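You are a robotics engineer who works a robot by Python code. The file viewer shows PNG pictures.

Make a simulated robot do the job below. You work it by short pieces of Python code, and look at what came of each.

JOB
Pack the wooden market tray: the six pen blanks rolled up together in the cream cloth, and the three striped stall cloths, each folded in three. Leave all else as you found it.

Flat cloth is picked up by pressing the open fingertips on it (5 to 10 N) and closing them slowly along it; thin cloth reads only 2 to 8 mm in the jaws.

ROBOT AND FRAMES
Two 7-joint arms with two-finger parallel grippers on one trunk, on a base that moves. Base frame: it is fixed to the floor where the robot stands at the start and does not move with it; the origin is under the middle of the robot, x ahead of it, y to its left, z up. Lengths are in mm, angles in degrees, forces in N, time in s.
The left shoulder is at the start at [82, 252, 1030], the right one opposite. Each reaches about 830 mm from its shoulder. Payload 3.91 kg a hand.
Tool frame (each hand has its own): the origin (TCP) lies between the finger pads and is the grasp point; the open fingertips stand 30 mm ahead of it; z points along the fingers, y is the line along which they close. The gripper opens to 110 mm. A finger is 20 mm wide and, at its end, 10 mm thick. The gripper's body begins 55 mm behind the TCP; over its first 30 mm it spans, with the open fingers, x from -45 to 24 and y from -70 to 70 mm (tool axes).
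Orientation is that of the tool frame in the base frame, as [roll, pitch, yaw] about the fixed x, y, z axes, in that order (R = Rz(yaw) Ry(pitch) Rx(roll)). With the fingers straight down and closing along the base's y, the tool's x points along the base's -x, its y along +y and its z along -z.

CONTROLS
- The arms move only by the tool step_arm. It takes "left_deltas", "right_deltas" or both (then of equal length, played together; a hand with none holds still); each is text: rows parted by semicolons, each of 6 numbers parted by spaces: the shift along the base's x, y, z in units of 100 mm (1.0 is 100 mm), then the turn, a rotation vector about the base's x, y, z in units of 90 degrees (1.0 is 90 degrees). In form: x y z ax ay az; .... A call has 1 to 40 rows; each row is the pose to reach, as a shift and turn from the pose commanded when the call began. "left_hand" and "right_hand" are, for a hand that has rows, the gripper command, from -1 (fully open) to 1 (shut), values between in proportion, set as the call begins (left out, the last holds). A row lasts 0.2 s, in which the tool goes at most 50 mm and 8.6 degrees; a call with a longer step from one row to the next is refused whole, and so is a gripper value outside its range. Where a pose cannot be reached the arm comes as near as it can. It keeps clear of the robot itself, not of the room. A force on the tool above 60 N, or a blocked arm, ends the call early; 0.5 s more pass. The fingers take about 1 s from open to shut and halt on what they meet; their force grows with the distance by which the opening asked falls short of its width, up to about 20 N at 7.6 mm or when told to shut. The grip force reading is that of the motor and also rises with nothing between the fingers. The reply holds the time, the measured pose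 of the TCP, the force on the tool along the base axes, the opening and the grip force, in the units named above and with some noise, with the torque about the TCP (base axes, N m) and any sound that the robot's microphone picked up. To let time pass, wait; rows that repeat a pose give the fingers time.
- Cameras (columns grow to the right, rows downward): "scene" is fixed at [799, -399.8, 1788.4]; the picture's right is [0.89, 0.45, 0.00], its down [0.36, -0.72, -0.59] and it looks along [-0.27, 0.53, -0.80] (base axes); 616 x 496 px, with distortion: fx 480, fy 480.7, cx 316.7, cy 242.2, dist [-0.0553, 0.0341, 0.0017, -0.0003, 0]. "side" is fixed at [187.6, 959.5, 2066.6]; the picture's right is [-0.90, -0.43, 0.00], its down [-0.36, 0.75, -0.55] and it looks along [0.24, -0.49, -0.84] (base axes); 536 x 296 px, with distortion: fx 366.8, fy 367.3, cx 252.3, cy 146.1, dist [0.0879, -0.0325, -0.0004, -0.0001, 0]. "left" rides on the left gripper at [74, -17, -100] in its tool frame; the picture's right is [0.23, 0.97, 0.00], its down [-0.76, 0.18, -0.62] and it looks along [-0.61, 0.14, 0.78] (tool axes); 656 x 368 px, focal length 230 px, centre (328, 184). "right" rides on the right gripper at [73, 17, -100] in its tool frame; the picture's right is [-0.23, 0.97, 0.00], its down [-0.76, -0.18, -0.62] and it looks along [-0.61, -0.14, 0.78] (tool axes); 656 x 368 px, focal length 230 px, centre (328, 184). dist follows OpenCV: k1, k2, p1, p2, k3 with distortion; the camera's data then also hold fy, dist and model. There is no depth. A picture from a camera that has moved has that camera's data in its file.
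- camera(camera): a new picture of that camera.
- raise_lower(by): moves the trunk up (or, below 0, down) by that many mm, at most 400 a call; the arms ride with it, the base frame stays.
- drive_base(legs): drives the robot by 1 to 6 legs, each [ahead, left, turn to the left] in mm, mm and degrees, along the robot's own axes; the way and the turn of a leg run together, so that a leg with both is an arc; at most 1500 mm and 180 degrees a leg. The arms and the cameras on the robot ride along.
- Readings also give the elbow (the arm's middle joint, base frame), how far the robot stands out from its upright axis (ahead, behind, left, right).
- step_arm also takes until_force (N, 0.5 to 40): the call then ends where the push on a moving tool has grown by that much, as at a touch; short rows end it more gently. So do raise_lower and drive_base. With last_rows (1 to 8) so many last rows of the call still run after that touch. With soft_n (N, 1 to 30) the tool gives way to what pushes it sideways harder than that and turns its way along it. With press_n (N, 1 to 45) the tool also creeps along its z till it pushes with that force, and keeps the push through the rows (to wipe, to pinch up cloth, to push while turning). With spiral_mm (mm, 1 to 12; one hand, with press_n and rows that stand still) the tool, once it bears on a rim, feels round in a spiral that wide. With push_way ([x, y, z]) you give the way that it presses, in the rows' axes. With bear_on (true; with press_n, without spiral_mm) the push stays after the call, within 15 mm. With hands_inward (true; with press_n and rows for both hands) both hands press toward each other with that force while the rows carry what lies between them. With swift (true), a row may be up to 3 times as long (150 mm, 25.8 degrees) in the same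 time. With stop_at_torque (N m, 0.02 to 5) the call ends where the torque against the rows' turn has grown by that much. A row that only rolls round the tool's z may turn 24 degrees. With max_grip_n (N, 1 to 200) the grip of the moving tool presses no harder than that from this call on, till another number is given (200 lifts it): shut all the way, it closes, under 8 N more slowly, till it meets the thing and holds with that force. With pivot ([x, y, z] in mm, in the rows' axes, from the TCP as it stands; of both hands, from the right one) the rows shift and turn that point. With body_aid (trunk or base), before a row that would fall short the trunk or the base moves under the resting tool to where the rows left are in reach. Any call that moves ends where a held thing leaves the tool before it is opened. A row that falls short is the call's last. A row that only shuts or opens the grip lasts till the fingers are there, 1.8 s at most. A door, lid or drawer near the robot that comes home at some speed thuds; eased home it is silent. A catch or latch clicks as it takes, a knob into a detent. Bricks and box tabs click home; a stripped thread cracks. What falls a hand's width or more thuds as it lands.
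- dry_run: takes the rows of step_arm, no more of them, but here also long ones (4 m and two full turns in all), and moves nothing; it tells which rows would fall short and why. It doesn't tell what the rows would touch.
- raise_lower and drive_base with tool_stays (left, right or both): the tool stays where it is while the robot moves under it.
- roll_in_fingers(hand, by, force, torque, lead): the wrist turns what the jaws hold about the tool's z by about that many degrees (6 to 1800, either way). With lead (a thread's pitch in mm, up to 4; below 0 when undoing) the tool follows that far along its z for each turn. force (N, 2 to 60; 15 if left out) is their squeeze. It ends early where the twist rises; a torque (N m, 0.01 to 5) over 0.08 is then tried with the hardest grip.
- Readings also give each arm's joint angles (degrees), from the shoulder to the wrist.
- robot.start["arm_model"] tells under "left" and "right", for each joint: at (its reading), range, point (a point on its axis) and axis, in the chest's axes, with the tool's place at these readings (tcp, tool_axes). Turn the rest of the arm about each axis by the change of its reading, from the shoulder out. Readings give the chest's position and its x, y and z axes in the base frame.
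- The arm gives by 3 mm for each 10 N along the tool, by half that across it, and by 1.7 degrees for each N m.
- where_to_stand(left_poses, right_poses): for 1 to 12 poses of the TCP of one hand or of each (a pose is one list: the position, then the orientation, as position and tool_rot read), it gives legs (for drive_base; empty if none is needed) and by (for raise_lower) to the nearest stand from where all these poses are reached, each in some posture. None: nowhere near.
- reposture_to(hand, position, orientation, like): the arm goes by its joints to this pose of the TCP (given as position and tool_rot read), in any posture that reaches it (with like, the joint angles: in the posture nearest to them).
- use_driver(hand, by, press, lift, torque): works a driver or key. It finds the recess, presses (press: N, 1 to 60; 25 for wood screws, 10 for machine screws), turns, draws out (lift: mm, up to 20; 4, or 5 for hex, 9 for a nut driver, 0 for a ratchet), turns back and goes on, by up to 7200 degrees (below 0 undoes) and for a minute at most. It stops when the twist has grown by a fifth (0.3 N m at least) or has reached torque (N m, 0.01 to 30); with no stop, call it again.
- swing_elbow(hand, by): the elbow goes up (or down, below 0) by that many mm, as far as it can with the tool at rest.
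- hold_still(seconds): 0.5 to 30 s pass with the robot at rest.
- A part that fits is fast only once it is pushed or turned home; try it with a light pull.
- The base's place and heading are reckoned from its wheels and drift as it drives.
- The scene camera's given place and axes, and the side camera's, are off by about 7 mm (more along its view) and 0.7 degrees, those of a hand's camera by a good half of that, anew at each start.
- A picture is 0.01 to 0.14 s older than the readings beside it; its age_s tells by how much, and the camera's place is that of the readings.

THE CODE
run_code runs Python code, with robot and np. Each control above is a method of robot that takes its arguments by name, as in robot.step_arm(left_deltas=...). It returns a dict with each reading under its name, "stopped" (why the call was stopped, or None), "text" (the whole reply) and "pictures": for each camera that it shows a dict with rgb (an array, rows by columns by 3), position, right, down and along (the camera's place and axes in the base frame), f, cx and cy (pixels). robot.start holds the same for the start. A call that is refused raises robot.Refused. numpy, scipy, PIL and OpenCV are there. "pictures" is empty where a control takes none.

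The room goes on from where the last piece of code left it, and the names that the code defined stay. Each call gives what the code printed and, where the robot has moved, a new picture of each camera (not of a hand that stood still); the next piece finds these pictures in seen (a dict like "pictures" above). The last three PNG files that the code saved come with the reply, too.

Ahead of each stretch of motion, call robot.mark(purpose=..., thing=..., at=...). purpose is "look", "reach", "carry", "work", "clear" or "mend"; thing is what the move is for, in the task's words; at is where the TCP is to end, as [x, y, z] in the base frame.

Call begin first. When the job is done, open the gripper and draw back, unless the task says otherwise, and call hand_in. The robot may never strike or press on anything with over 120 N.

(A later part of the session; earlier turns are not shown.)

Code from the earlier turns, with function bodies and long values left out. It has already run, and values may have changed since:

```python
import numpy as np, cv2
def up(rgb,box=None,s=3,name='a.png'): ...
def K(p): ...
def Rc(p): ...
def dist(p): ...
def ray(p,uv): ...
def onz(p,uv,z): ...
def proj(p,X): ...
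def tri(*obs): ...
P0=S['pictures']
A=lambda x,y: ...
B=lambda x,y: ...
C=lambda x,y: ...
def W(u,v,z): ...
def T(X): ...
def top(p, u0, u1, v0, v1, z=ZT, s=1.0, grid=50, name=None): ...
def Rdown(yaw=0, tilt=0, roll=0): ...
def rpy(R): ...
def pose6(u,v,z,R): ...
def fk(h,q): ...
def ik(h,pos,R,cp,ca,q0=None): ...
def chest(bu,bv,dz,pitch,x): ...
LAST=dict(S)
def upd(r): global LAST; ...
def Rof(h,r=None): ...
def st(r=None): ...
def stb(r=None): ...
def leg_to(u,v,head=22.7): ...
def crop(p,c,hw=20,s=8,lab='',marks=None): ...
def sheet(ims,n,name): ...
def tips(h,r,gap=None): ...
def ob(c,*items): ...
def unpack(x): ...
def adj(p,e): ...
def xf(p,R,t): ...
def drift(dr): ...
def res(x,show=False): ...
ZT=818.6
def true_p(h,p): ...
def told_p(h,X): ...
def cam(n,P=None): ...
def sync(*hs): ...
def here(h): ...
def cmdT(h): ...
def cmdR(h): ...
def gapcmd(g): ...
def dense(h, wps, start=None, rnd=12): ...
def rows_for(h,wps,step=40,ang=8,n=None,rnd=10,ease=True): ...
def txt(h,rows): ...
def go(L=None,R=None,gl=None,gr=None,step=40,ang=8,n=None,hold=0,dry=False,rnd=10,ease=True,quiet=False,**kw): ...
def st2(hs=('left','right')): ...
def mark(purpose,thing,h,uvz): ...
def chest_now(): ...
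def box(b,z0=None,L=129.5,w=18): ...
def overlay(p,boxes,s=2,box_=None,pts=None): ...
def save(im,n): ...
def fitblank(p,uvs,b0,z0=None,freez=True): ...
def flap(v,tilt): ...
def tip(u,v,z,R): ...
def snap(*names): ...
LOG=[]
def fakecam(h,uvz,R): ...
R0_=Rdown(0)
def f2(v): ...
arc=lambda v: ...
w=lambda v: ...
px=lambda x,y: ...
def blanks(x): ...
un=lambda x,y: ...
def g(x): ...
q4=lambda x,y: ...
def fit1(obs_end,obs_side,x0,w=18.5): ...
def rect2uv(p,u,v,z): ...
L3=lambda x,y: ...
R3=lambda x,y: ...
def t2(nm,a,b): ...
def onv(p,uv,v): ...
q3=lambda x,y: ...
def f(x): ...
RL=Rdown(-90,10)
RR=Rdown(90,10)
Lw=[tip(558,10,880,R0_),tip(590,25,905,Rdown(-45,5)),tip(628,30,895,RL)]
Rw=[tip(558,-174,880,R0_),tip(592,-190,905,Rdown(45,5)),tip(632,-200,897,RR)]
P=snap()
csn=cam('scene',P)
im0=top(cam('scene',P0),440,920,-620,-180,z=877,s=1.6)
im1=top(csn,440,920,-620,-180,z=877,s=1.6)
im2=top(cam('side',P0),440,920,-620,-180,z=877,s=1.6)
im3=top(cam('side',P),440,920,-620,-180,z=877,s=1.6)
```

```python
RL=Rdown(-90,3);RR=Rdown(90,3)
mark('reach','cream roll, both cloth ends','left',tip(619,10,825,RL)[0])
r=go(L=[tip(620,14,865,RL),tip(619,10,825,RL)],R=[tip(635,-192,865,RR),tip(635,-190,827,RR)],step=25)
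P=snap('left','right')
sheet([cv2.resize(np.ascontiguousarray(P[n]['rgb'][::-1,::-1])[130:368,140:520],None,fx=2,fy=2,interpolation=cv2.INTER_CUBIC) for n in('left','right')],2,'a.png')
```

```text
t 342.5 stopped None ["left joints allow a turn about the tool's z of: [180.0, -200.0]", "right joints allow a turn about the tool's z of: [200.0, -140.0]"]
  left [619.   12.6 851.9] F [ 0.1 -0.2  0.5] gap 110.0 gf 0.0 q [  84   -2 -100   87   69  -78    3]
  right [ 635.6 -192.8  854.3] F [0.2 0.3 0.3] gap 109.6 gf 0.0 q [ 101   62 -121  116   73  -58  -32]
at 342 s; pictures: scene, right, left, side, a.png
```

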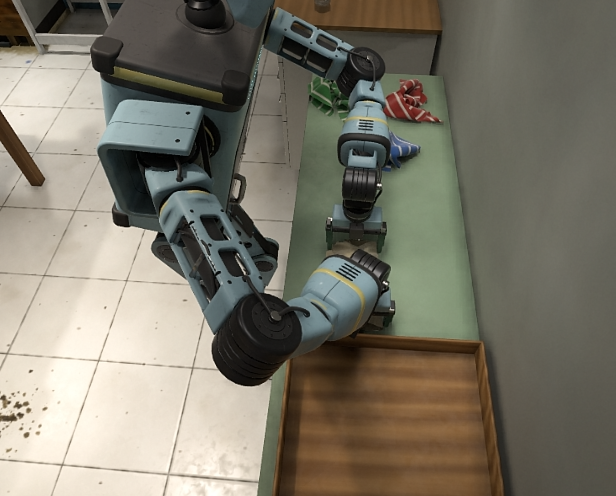

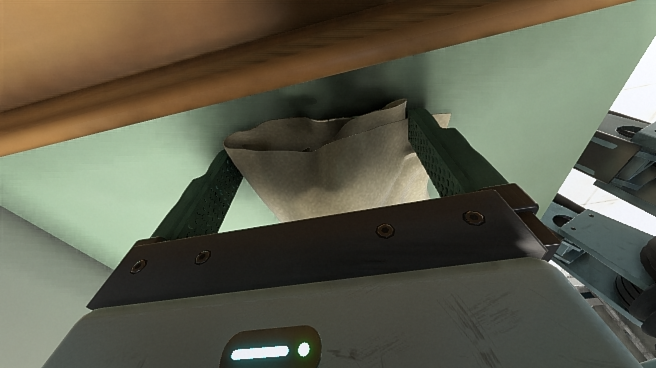

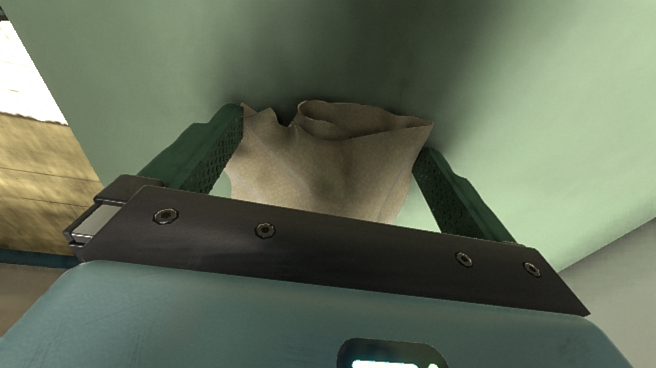

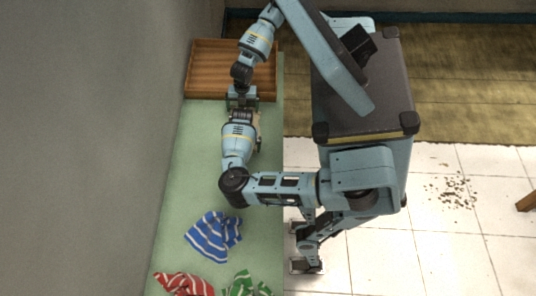

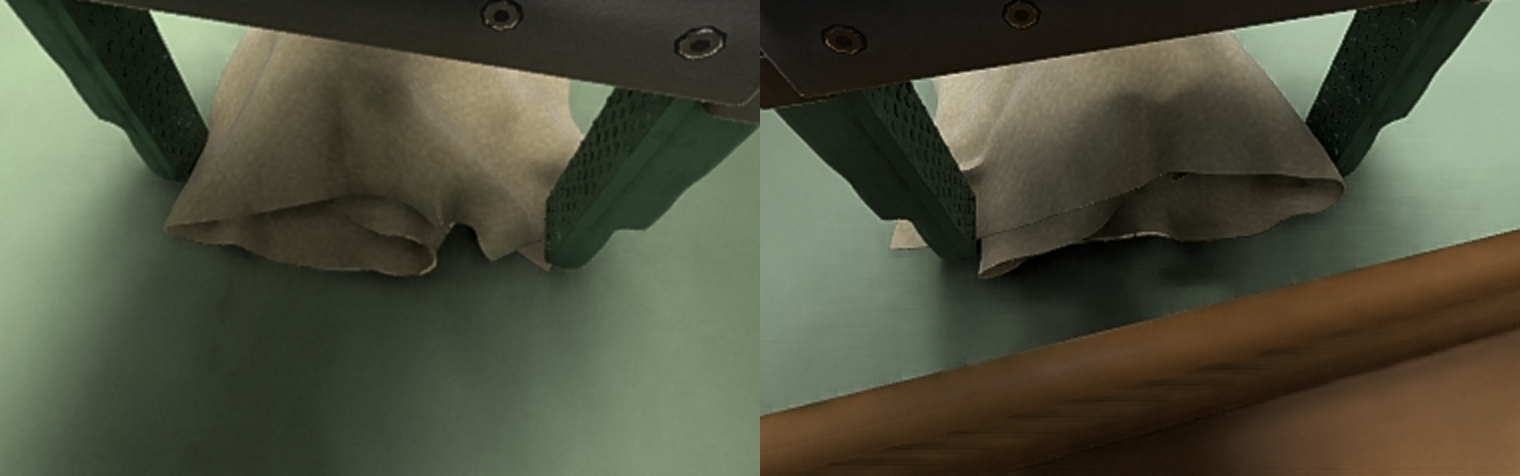

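```python
r=go(L=[tip(627,3,822,RL)],R=[tip(632,-183,824,RR)],gl=0,gr=0,n=6,press_n=3,max_grip_n=20)
P=snap('left','right')
sheet([cv2.resize(np.ascontiguousarray(P[n]['rgb'][::-1,::-1])[130:330,200:460],None,fx=3,fy=3,interpolation=cv2.INTER_CUBIC) for n in('left','right')],2,'a.png')
```

```text
t 344.6 stopped None ["left joints allow a turn about the tool's z of: [170.0, -190.0]", "right joints allow a turn about the tool's z of: [200.0, -140.0]"]
  left [625.8   5.2 851.4] F [-0.2 -0.1  2.9] gap 13.7 gf 1.1 q [  84   -4 -100   84   70  -77    1]
  right [ 632.2 -184.3  853.8] F [-1.4  0.7  6.5] gap 8.2 gf 9.2 q [ 100   61 -120  117   72  -58  -30]
at 346 s; pictures: scene, right, left, side, a.png
```

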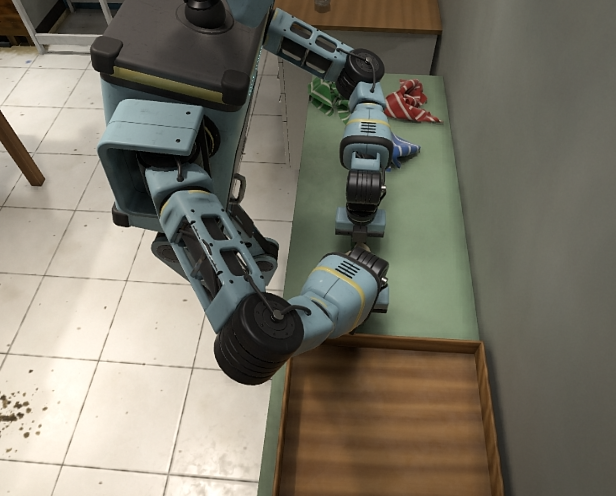

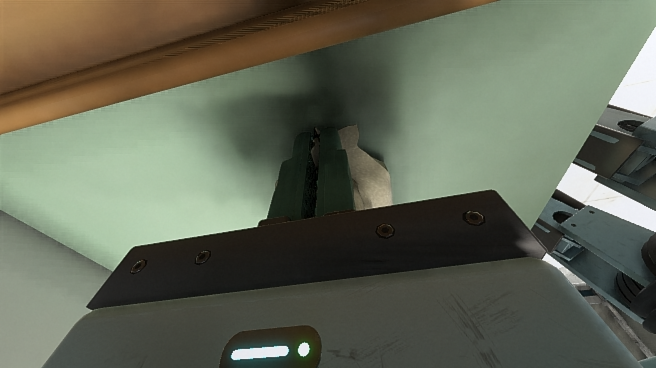

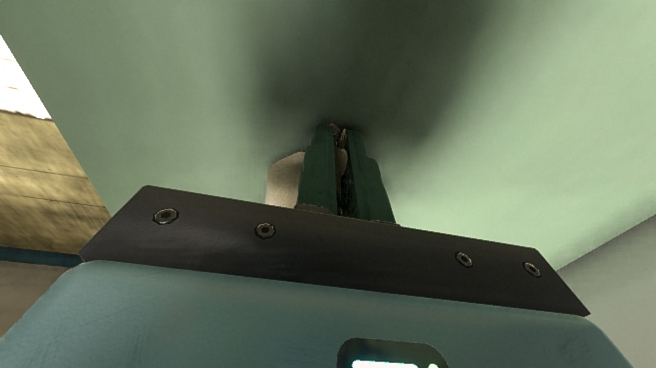

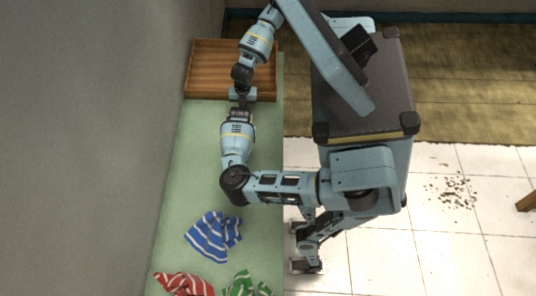

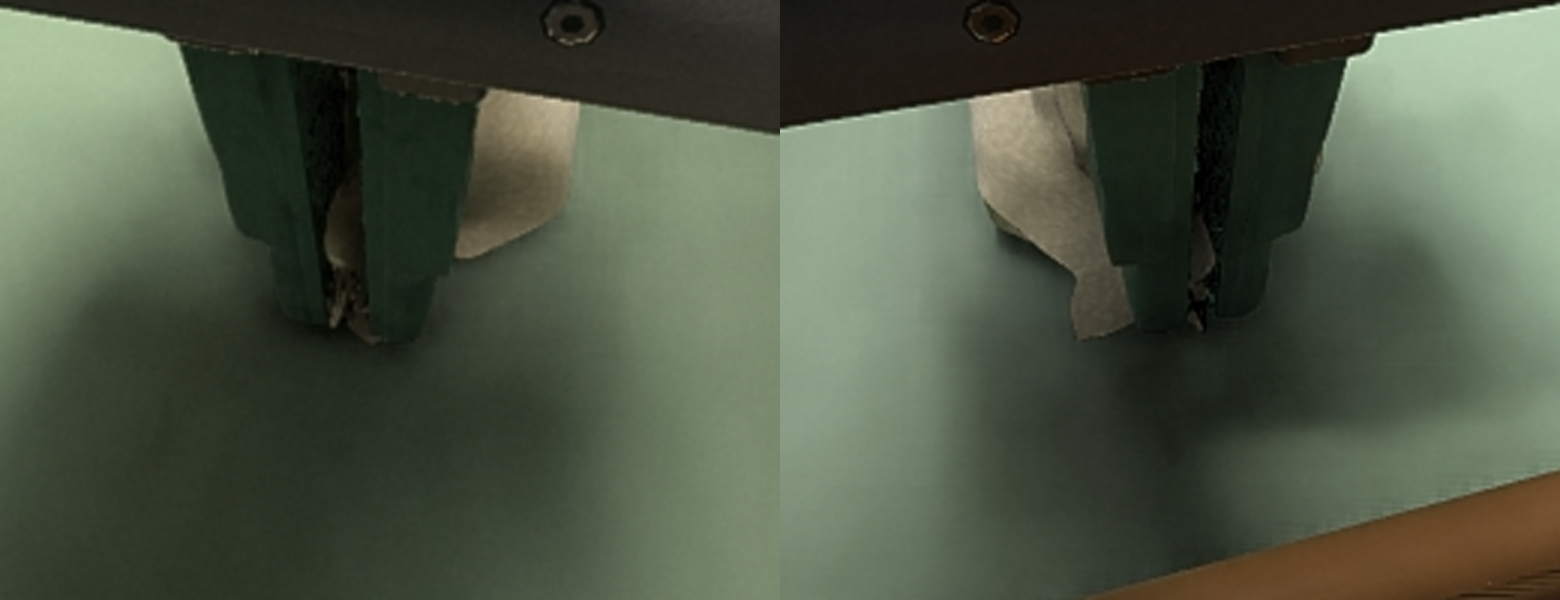

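```python
mark('carry','cream roll with the six pen blanks','left',tip(628,1,870,RL)[0])
r=go(L=[tip(628,1,868,RL)],R=[tip(630,-181,870,RR)],n=5,hold=2)
P=snap()
sheet([cv2.resize(np.ascontiguousarray(P[n]['rgb'][::-1,::-1])[130:330,200:460],None,fx=3,fy=3,interpolation=cv2.INTER_CUBIC) for n in('left','right')],2,'a.png')
up(P['scene']['rgb'],(300,200,430,350),6,'b.png');up(P['side']['rgb'],(210,80,290,170),8,'c.png')
print(T(np.r_[LAST['robot x, y, heading'][:2],0]))
```

```text
t 347.7 stopped None ["left joints allow a turn about the tool's z of: [170.0, -190.0]", "right joints allow a turn about the tool's z of: [200.0, -140.0]"]
  left [629.3   2.3 896.3] F [ 0.1  0.2 -1.8] gap 5.2 gf 20.2 q [ 88  -4 -96  87  73 -82   2]
  right [ 630.6 -184.   898.5] F [ 0.2 -0.1 -1.8] gap 4.4 gf 20.0 q [ 105   64 -118  122   76  -64  -30]
[262.6813915  118.50964753   0.        ]
at 350 s; pictures: scene, right, left, side, a.png, b.png, c.png
```

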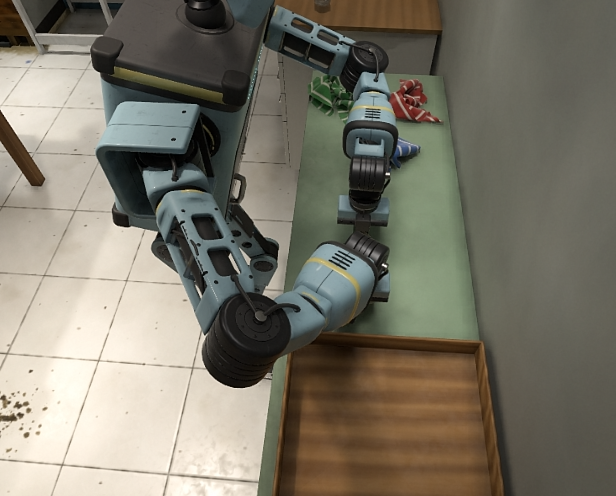

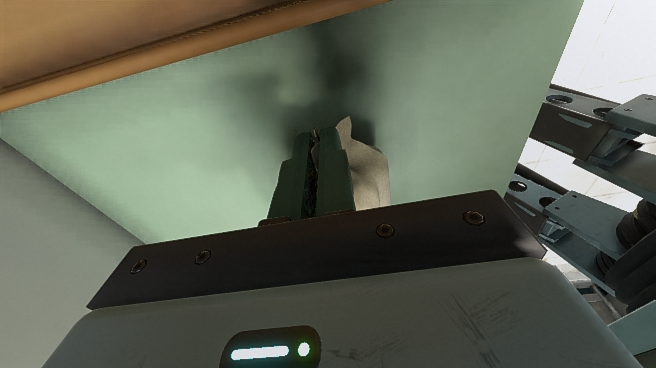

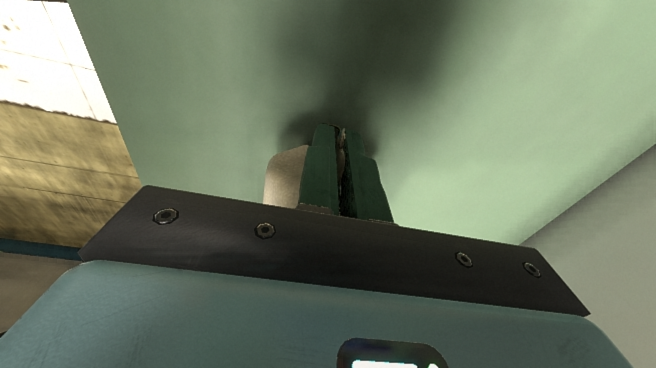

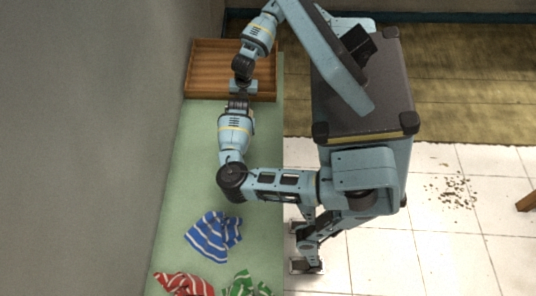

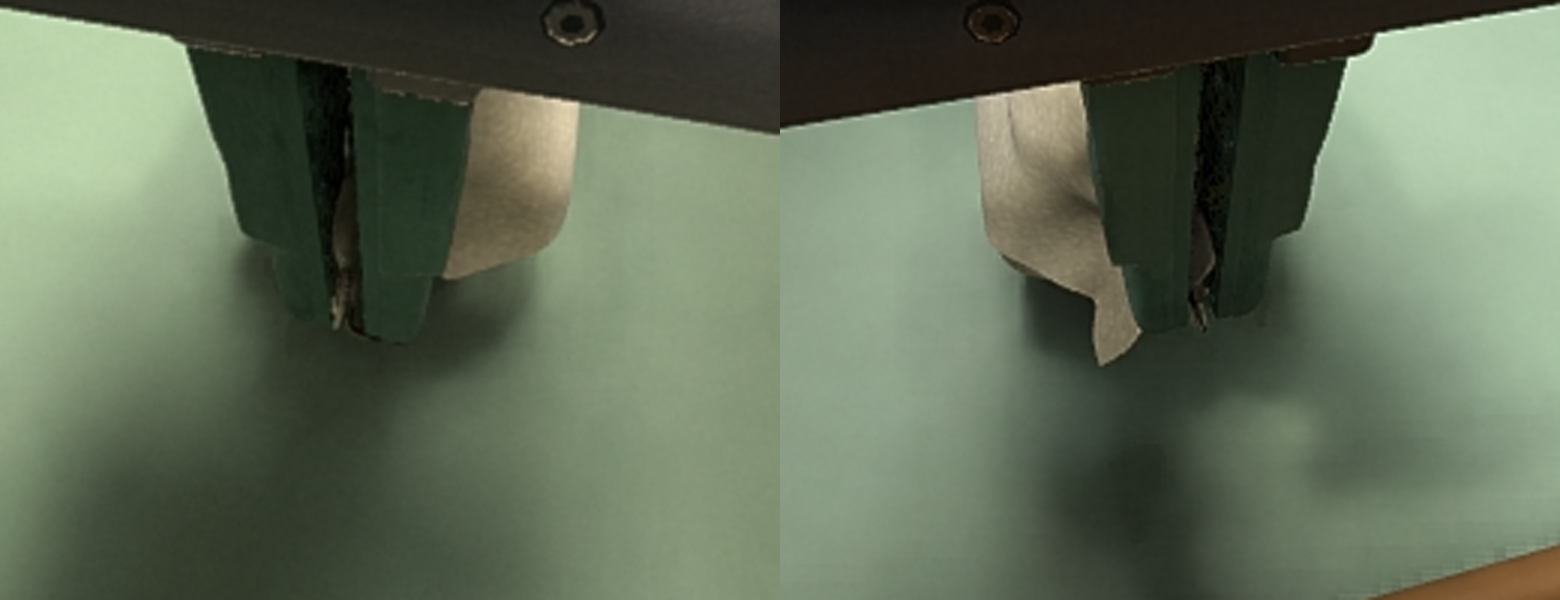

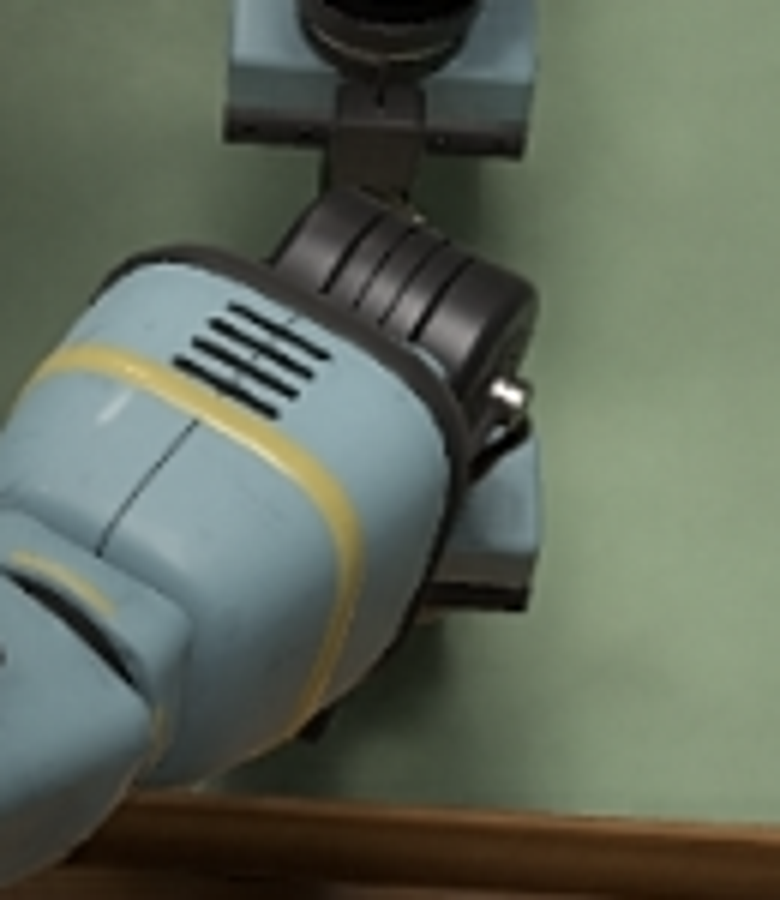

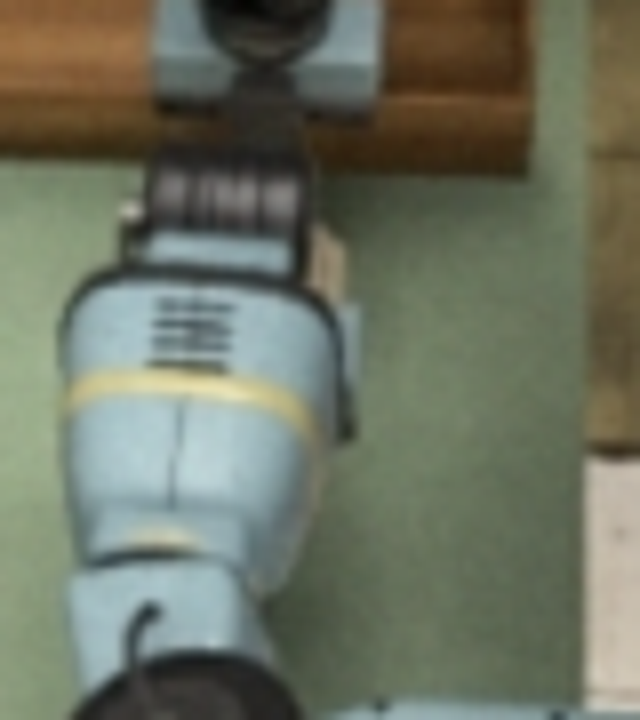

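```python
mark('carry','cream roll with the six pen blanks','left',tip(553,-316,850,RL)[0])
r=go(L=[tip(622,1,900,RL),tip(600,1,928,RL)],R=[tip(623,-181,902,RR),tip(601,-181,930,RR)],step=25)
print(leg_to(263,-199))
r=upd(robot.drive_base(legs=[leg_to(263,-199)]));sync();st2()
P=snap()
sheet([cv2.resize(np.ascontiguousarray(P[n]['rgb'][::-1,::-1]),None,fx=1.2,fy=1.2,interpolation=cv2.INTER_CUBIC) for n in('left','right')],2,'a.png')
sheet([top(cam(n,P),440,920,-620,-180,z=877,s=1.6) for n in('left','right')],2,'b.png')
```

```text
t 351.4 stopped None ["left joints allow a turn about the tool's z of: [180.0, -170.0]", "right joints allow a turn about the tool's z of: [200.0, -140.0]"]
  left [601.7   2.4 956.2] F [ 0.2 -0.6 -1.6] gap 5.2 gf 20.5 q [ 93  -3 -92  96  77 -87   9]
  right [ 601.3 -183.9  958.3] F [ 0.2  0.8 -1.7] gap 4.4 gf 19.3 q [ 113   71 -117  132   80  -71  -29]
[0.8343374954992603, -317.60109012269504, 0.1999999999999993]
t 373.1 stopped None []
  left [ 602.2 -308.3  956.1] F [ 0.1 -0.8 -1.4] gap 5.0 gf 20.5 q [ 93  -3 -92  96  77 -87   9]
  right [ 603.9 -494.8  957.7] F [ 0.3  0.6 -1.7] gap 4.4 gf 20.4 q [ 113   71 -117  132   80  -71  -29]
at 375 s; pictures: scene, right, left, side, a.png, b.png
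```

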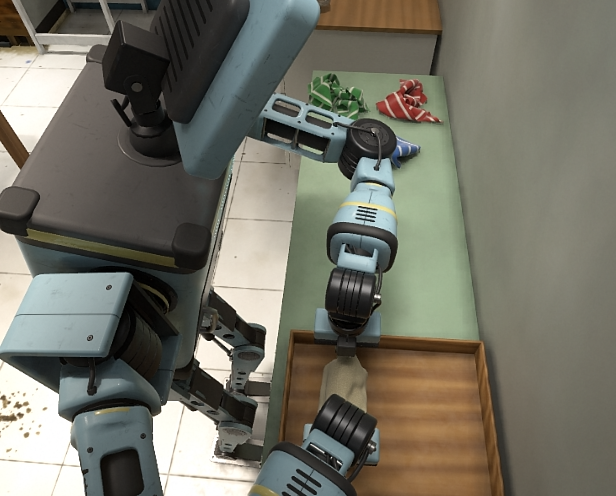

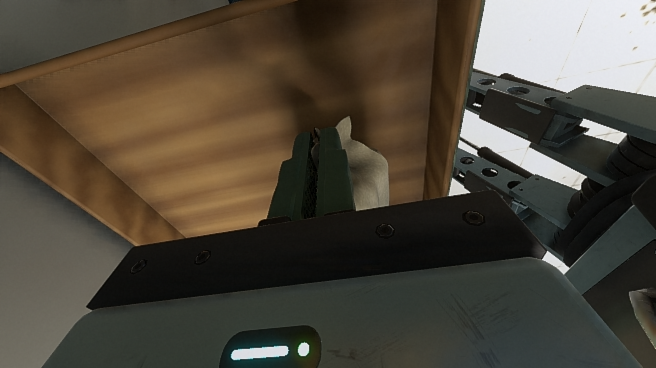

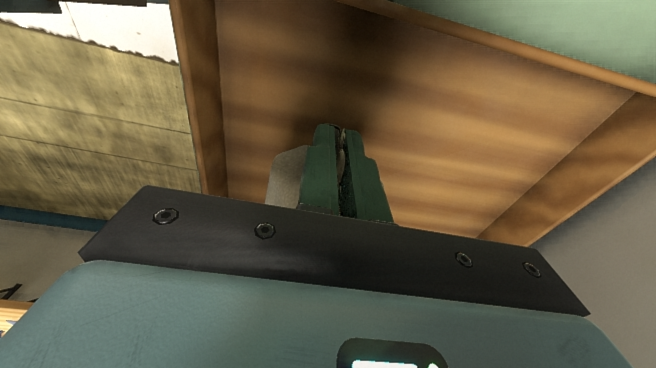

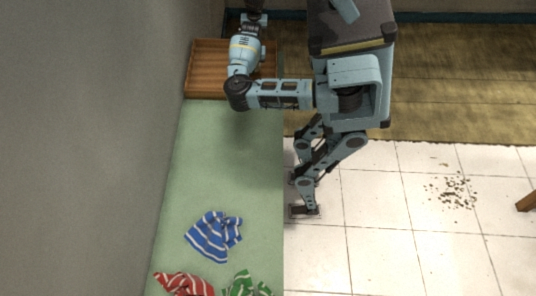

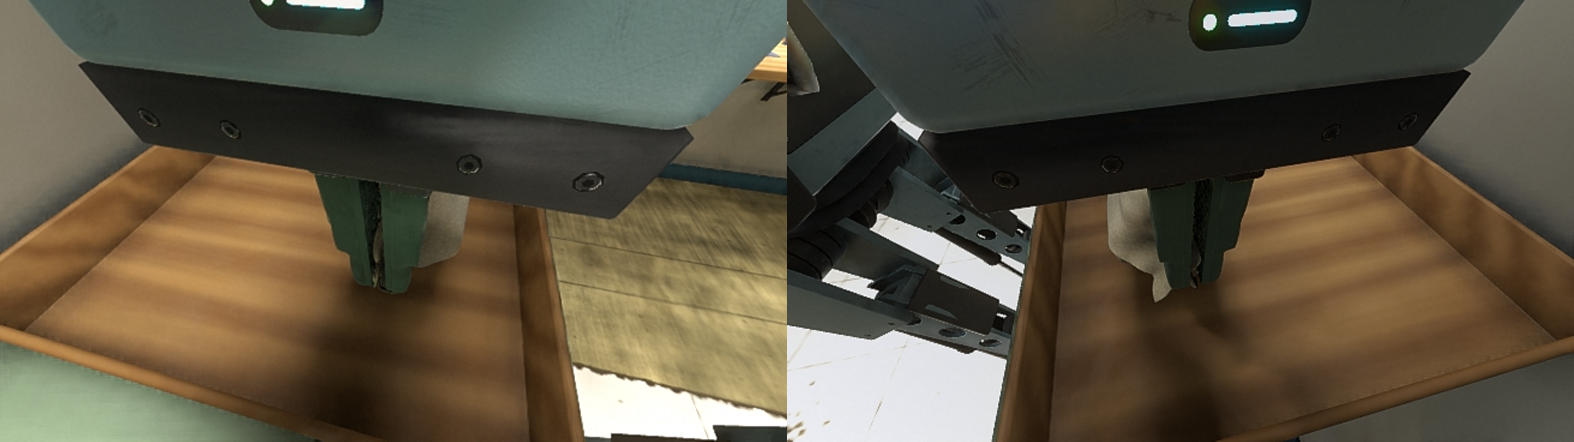

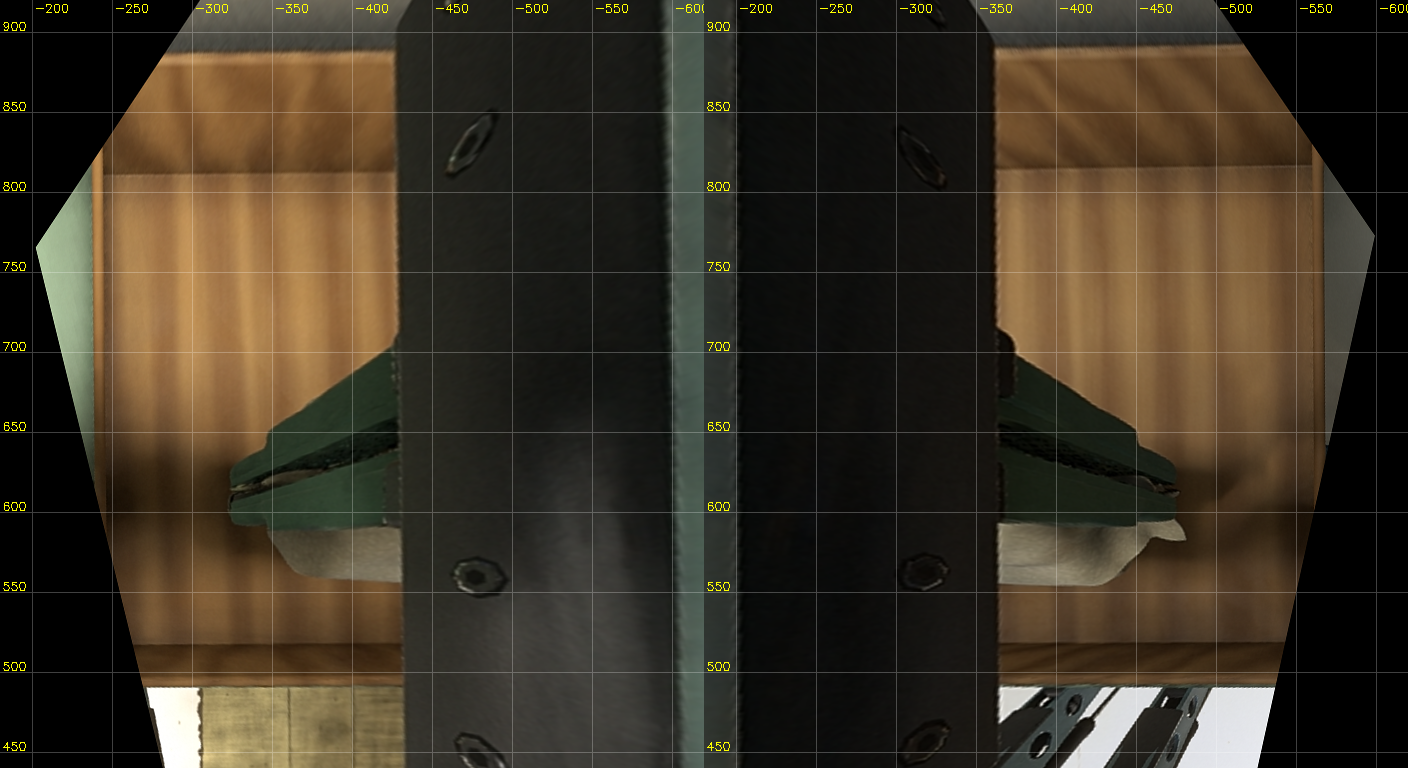

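```python
RLc,RRc=cmdR('left'),cmdR('right')
vl=cmdT('left')[1];vr=cmdT('right')[1];print(vl,vr)
mark('carry','cream roll with the six pen blanks','left',(549,vl,866))
r=go(L=[((560,vl,935),RLc),((549,vl,905),RLc),((549,vl,866),RLc)],R=[((560,vr,937),RRc),((549,vr,907),RRc),((549,vr,868),RRc)],step=18,hold=1)
P=snap()
sheet([cv2.resize(np.ascontiguousarray(P[n]['rgb'][::-1,::-1])[130:330,200:460],None,fx=3,fy=3,interpolation=cv2.INTER_CUBIC) for n in('left','right')],2,'a.png')
up(P['scene']['rgb'],(270,300,430,470),5,'b.png')
```

```text
-308.3442611777113 -494.83579087446
t 377.8 stopped None ["left joints allow a turn about the tool's z of: [190.0, -180.0]", "right joints allow a turn about the tool's z of: [190.0, -150.0]"]
  left [ 549.1 -306.9  866.8] F [ 0.6 -0.5 -0.4] gap 5.0 gf 19.5 q [  84   -4 -101   98   67  -81   16]
  right [ 549.  -493.7  869.1] F [ 0.2  0.6 -0.1] gap 4.4 gf 20.1 q [ 101   71 -125  134   61  -62  -20]
at 378 s; pictures: scene, right, left, side, a.png, b.png
```

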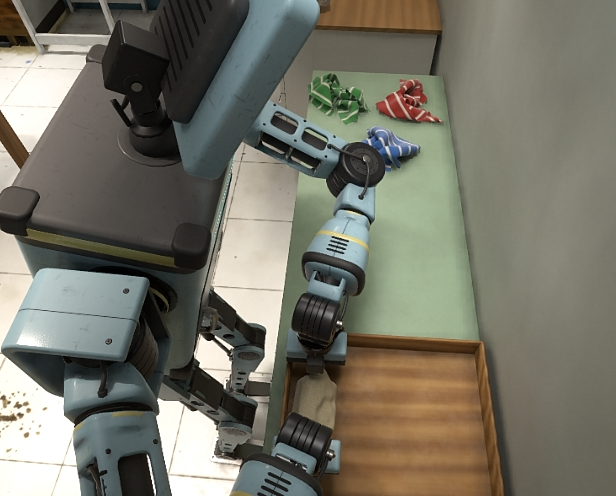

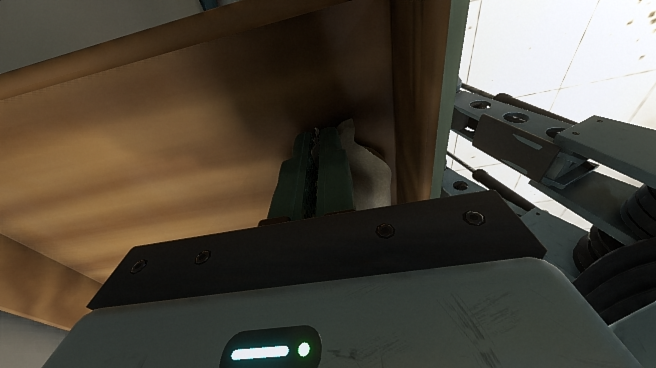

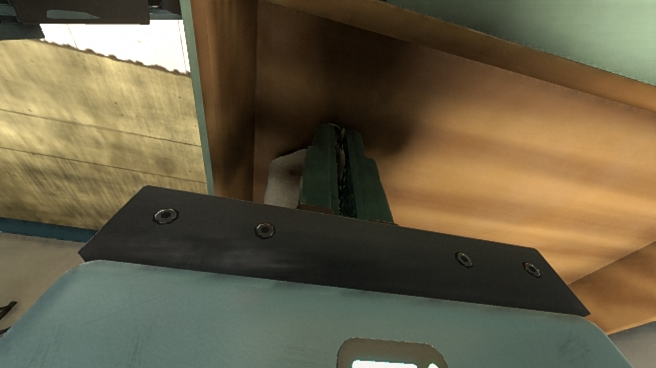

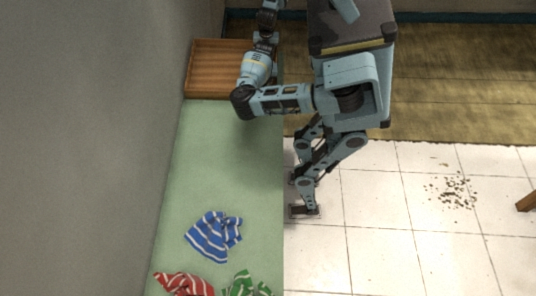

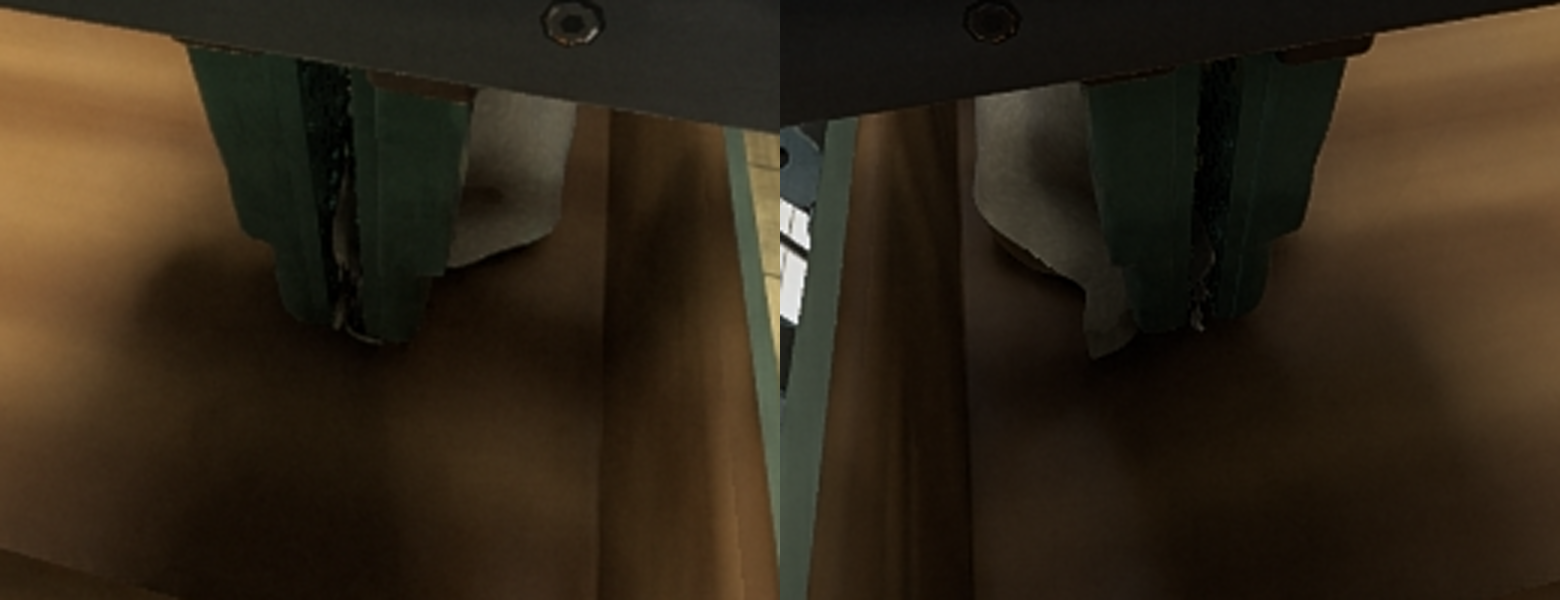

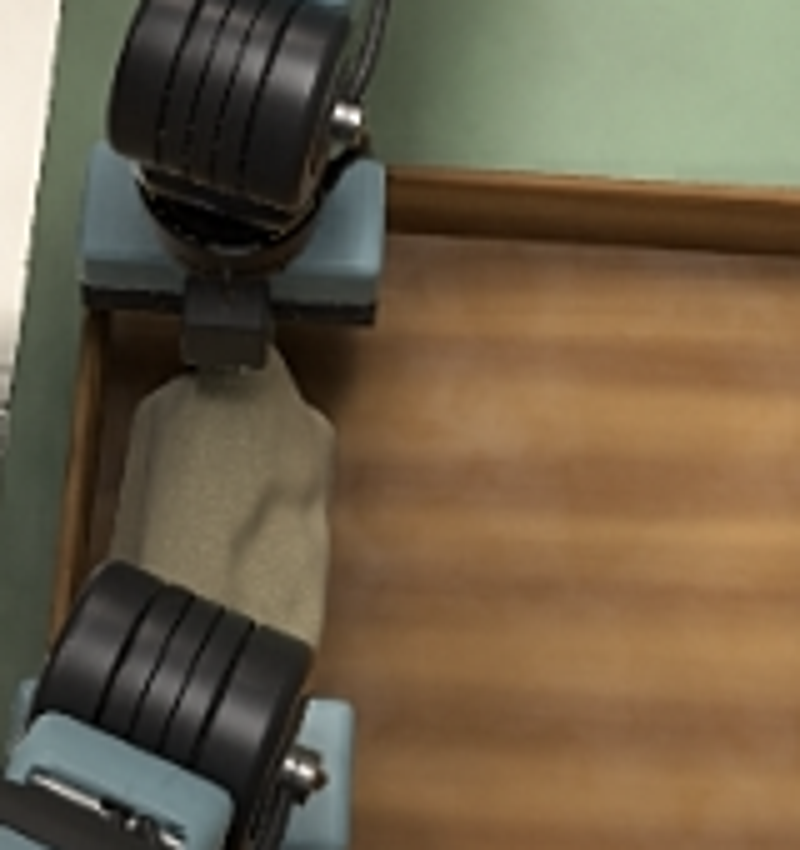

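```python
mark('clear','cream roll in the tray','left',(560,-270,990))
r=go(L=[((549,vl+3,864),RLc)],R=[((549,vr-3,866),RRc)],gl=40,gr=40,n=3,quiet=True)
r=go(L=[((549,vl+12,880),RLc),((552,vl+20,945),RLc),((570,-262,975),Rdown(-75,5))],R=[((549,vr-12,882),RRc),((552,vr-20,947),RRc),((570,-535,975),Rdown(75,5))],step=30)
P=snap()
sheet([cv2.resize(np.ascontiguousarray(P[n]['rgb'][::-1,::-1])[110:330,200:460],None,fx=3,fy=3,interpolation=cv2.INTER_CUBIC) for n in('left','right')],2,'a.png')
up(P['scene']['rgb'],(270,300,430,470),5,'b.png')
sheet([top(cam(n,P),470,700,-590,-230,z=850,s=2) for n in('left','right','scene')],2,'c.png')
```

```text
t 380.7 stopped None ["left joints allow a turn about the tool's z of: [200.0, -150.0]", "right joints allow a turn about the tool's z of: [190.0, -150.0]"]
  left [ 570.3 -261.   975. ] F [ 0.1 -0.2  0. ] gap 40.1 gf 0.0 q [ 92   5 -90 112  75 -90  31]
  right [ 570.  -533.9  975.9] F [-0.1  0.2  0.1] gap 40.5 gf 0.1 q [ 114   85 -114  137   81  -74  -22]
at 381 s; pictures: scene, right, left, side, a.png, b.png, c.png
```

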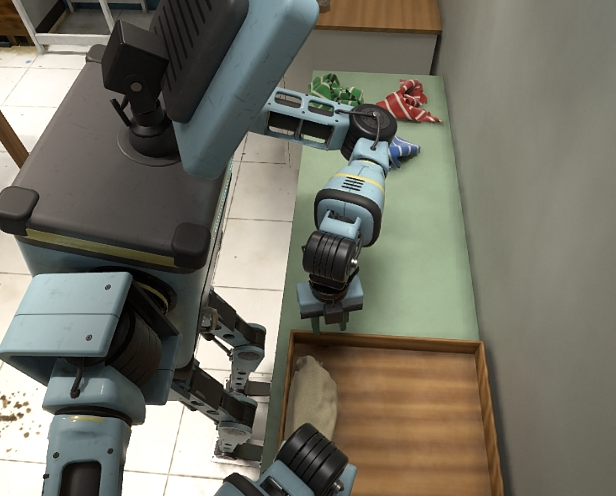

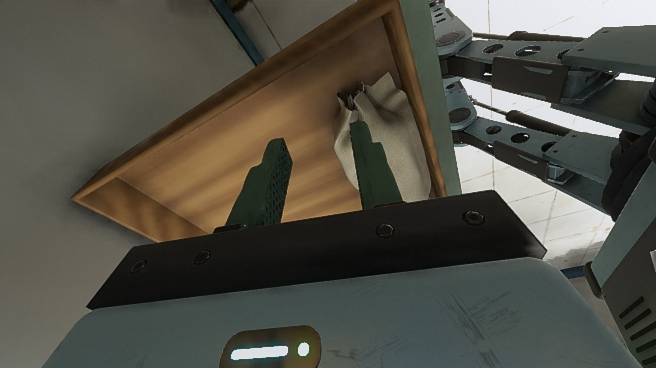

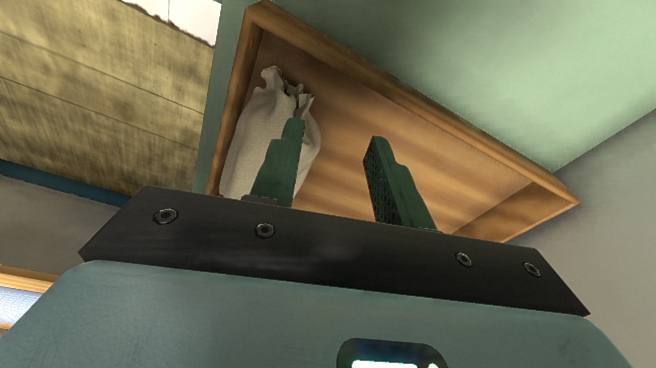

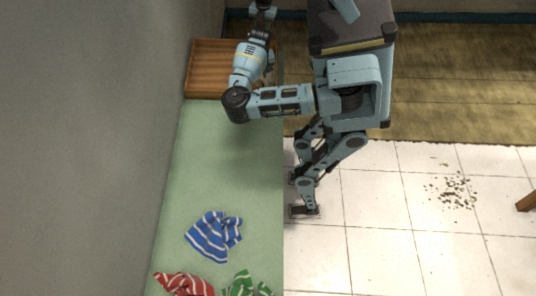

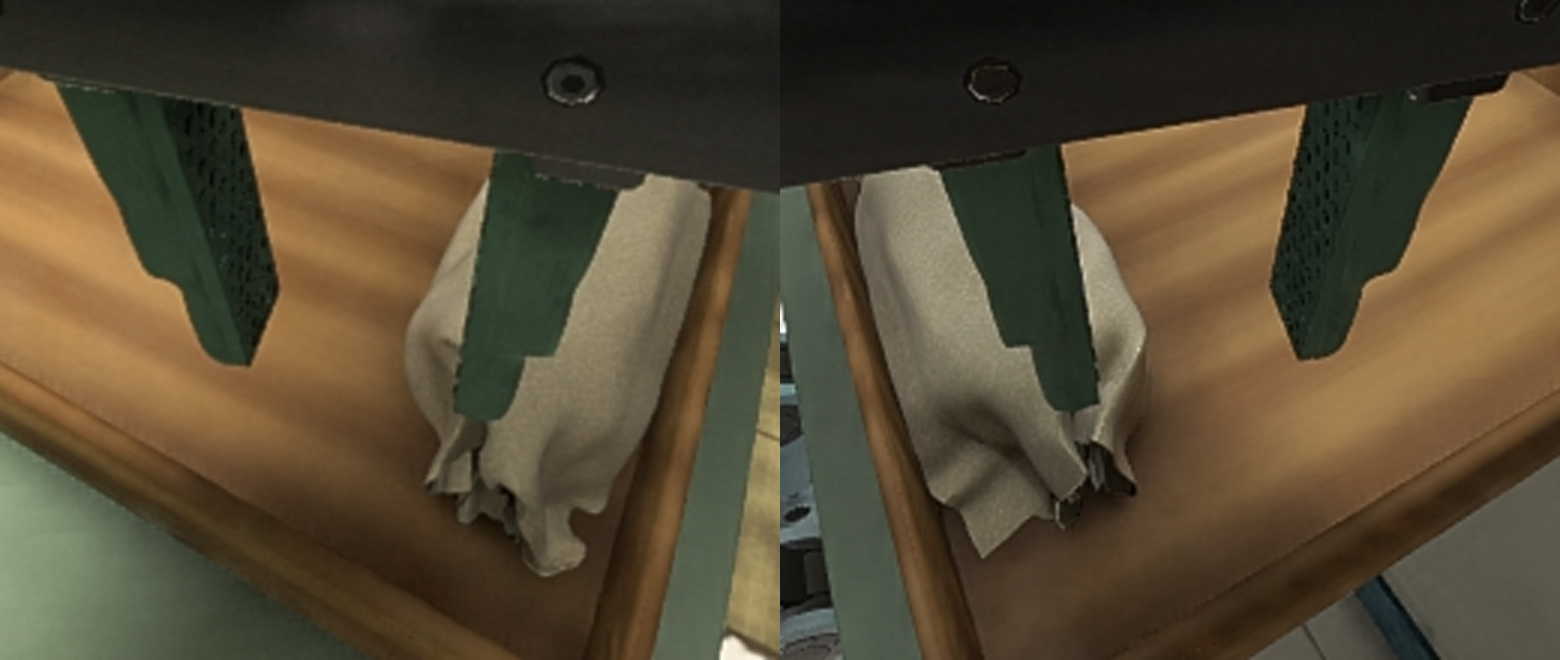

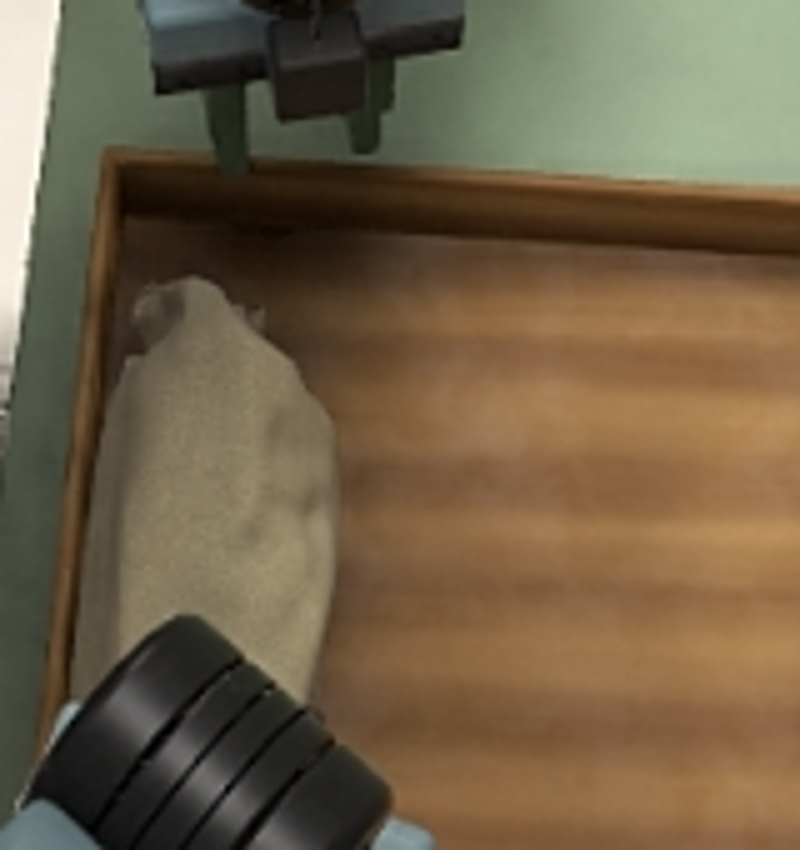

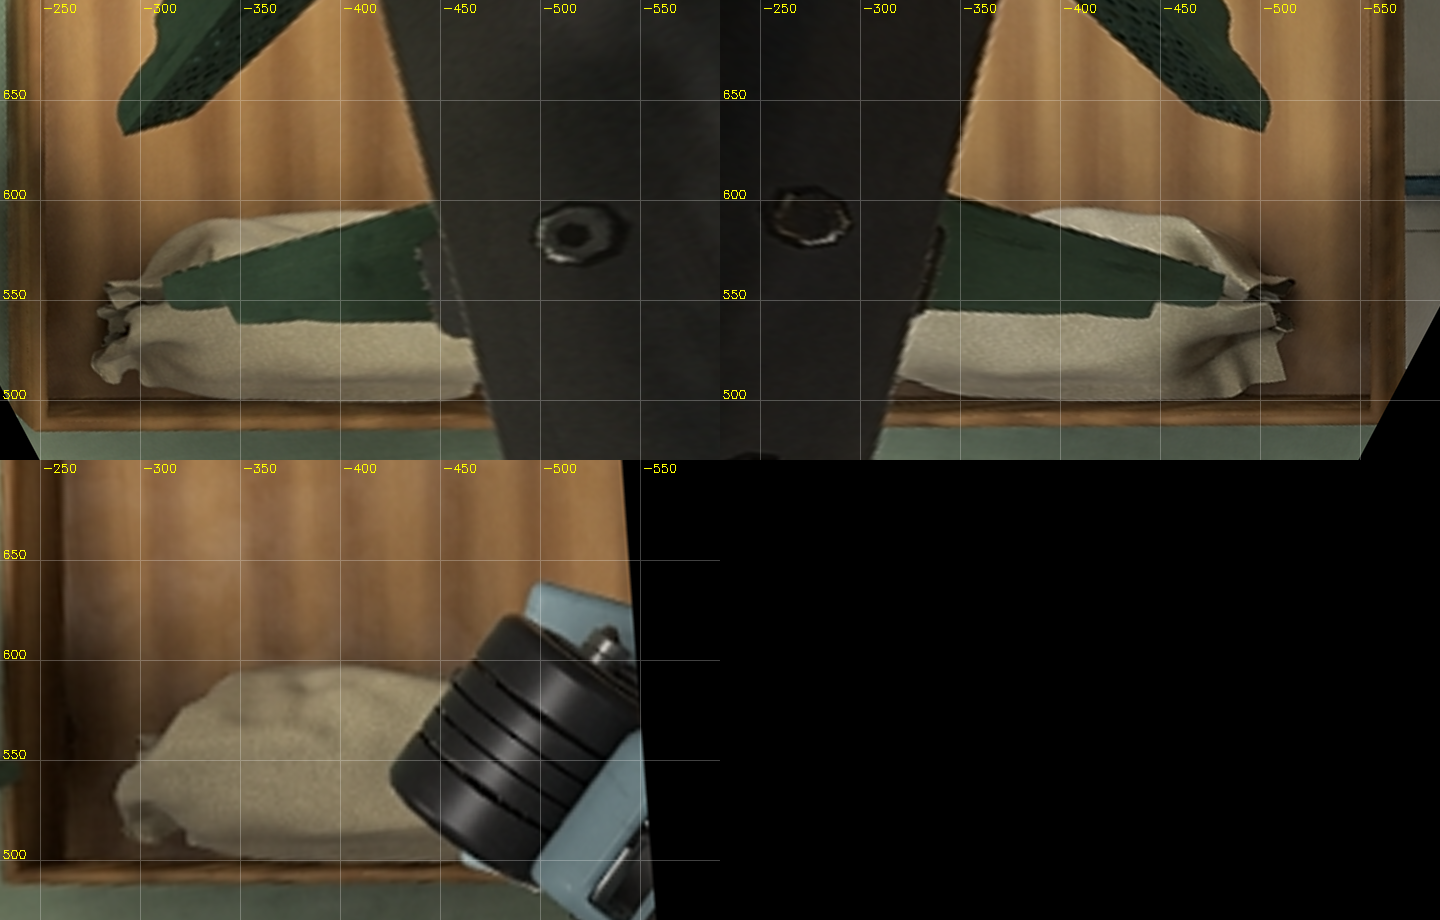

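```python
print(len(LOG))
idx=[]
for i,(r_,pp) in enumerate(LOG):
    if 'left' in pp:
        p=pp['left'];c=W(700,390,ZT+30);d=c-p['position']
        if d@p['along']>50:
            uv=proj(p,np.array([c]))[0]
            if 0<uv[0]<656 and 0<uv[1]<230: idx.append((i,r_['time_s'],round(np.linalg.norm(d)),uv.round(0).tolist()))
print(idx)
up(P0['scene']['rgb'],(295,60,455,185),8,'a.png');up(P0['side']['rgb'],(140,195,290,296),8,'b.png')
```

```text
30
[(0, 72.9, 239, [585.0, 11.0]), (1, 84.3, 239, [584.0, 11.0]), (2, 86.5, 239, [585.0, 11.0]), (3, 89.3, 239, [584.0, 11.0]), (8, 104.7, 330, [490.0, 202.0]), (9, 106.3, 357, [463.0, 222.0]), (10, 110.1, 327, [515.0, 145.0]), (23, 198.1, 267, [569.0, 137.0]), (25, 205.2, 328, [487.0, 199.0]), (29, 224.2, 247, [318.0, 113.0])]
at 381 s; pictures: a.png, b.png
```

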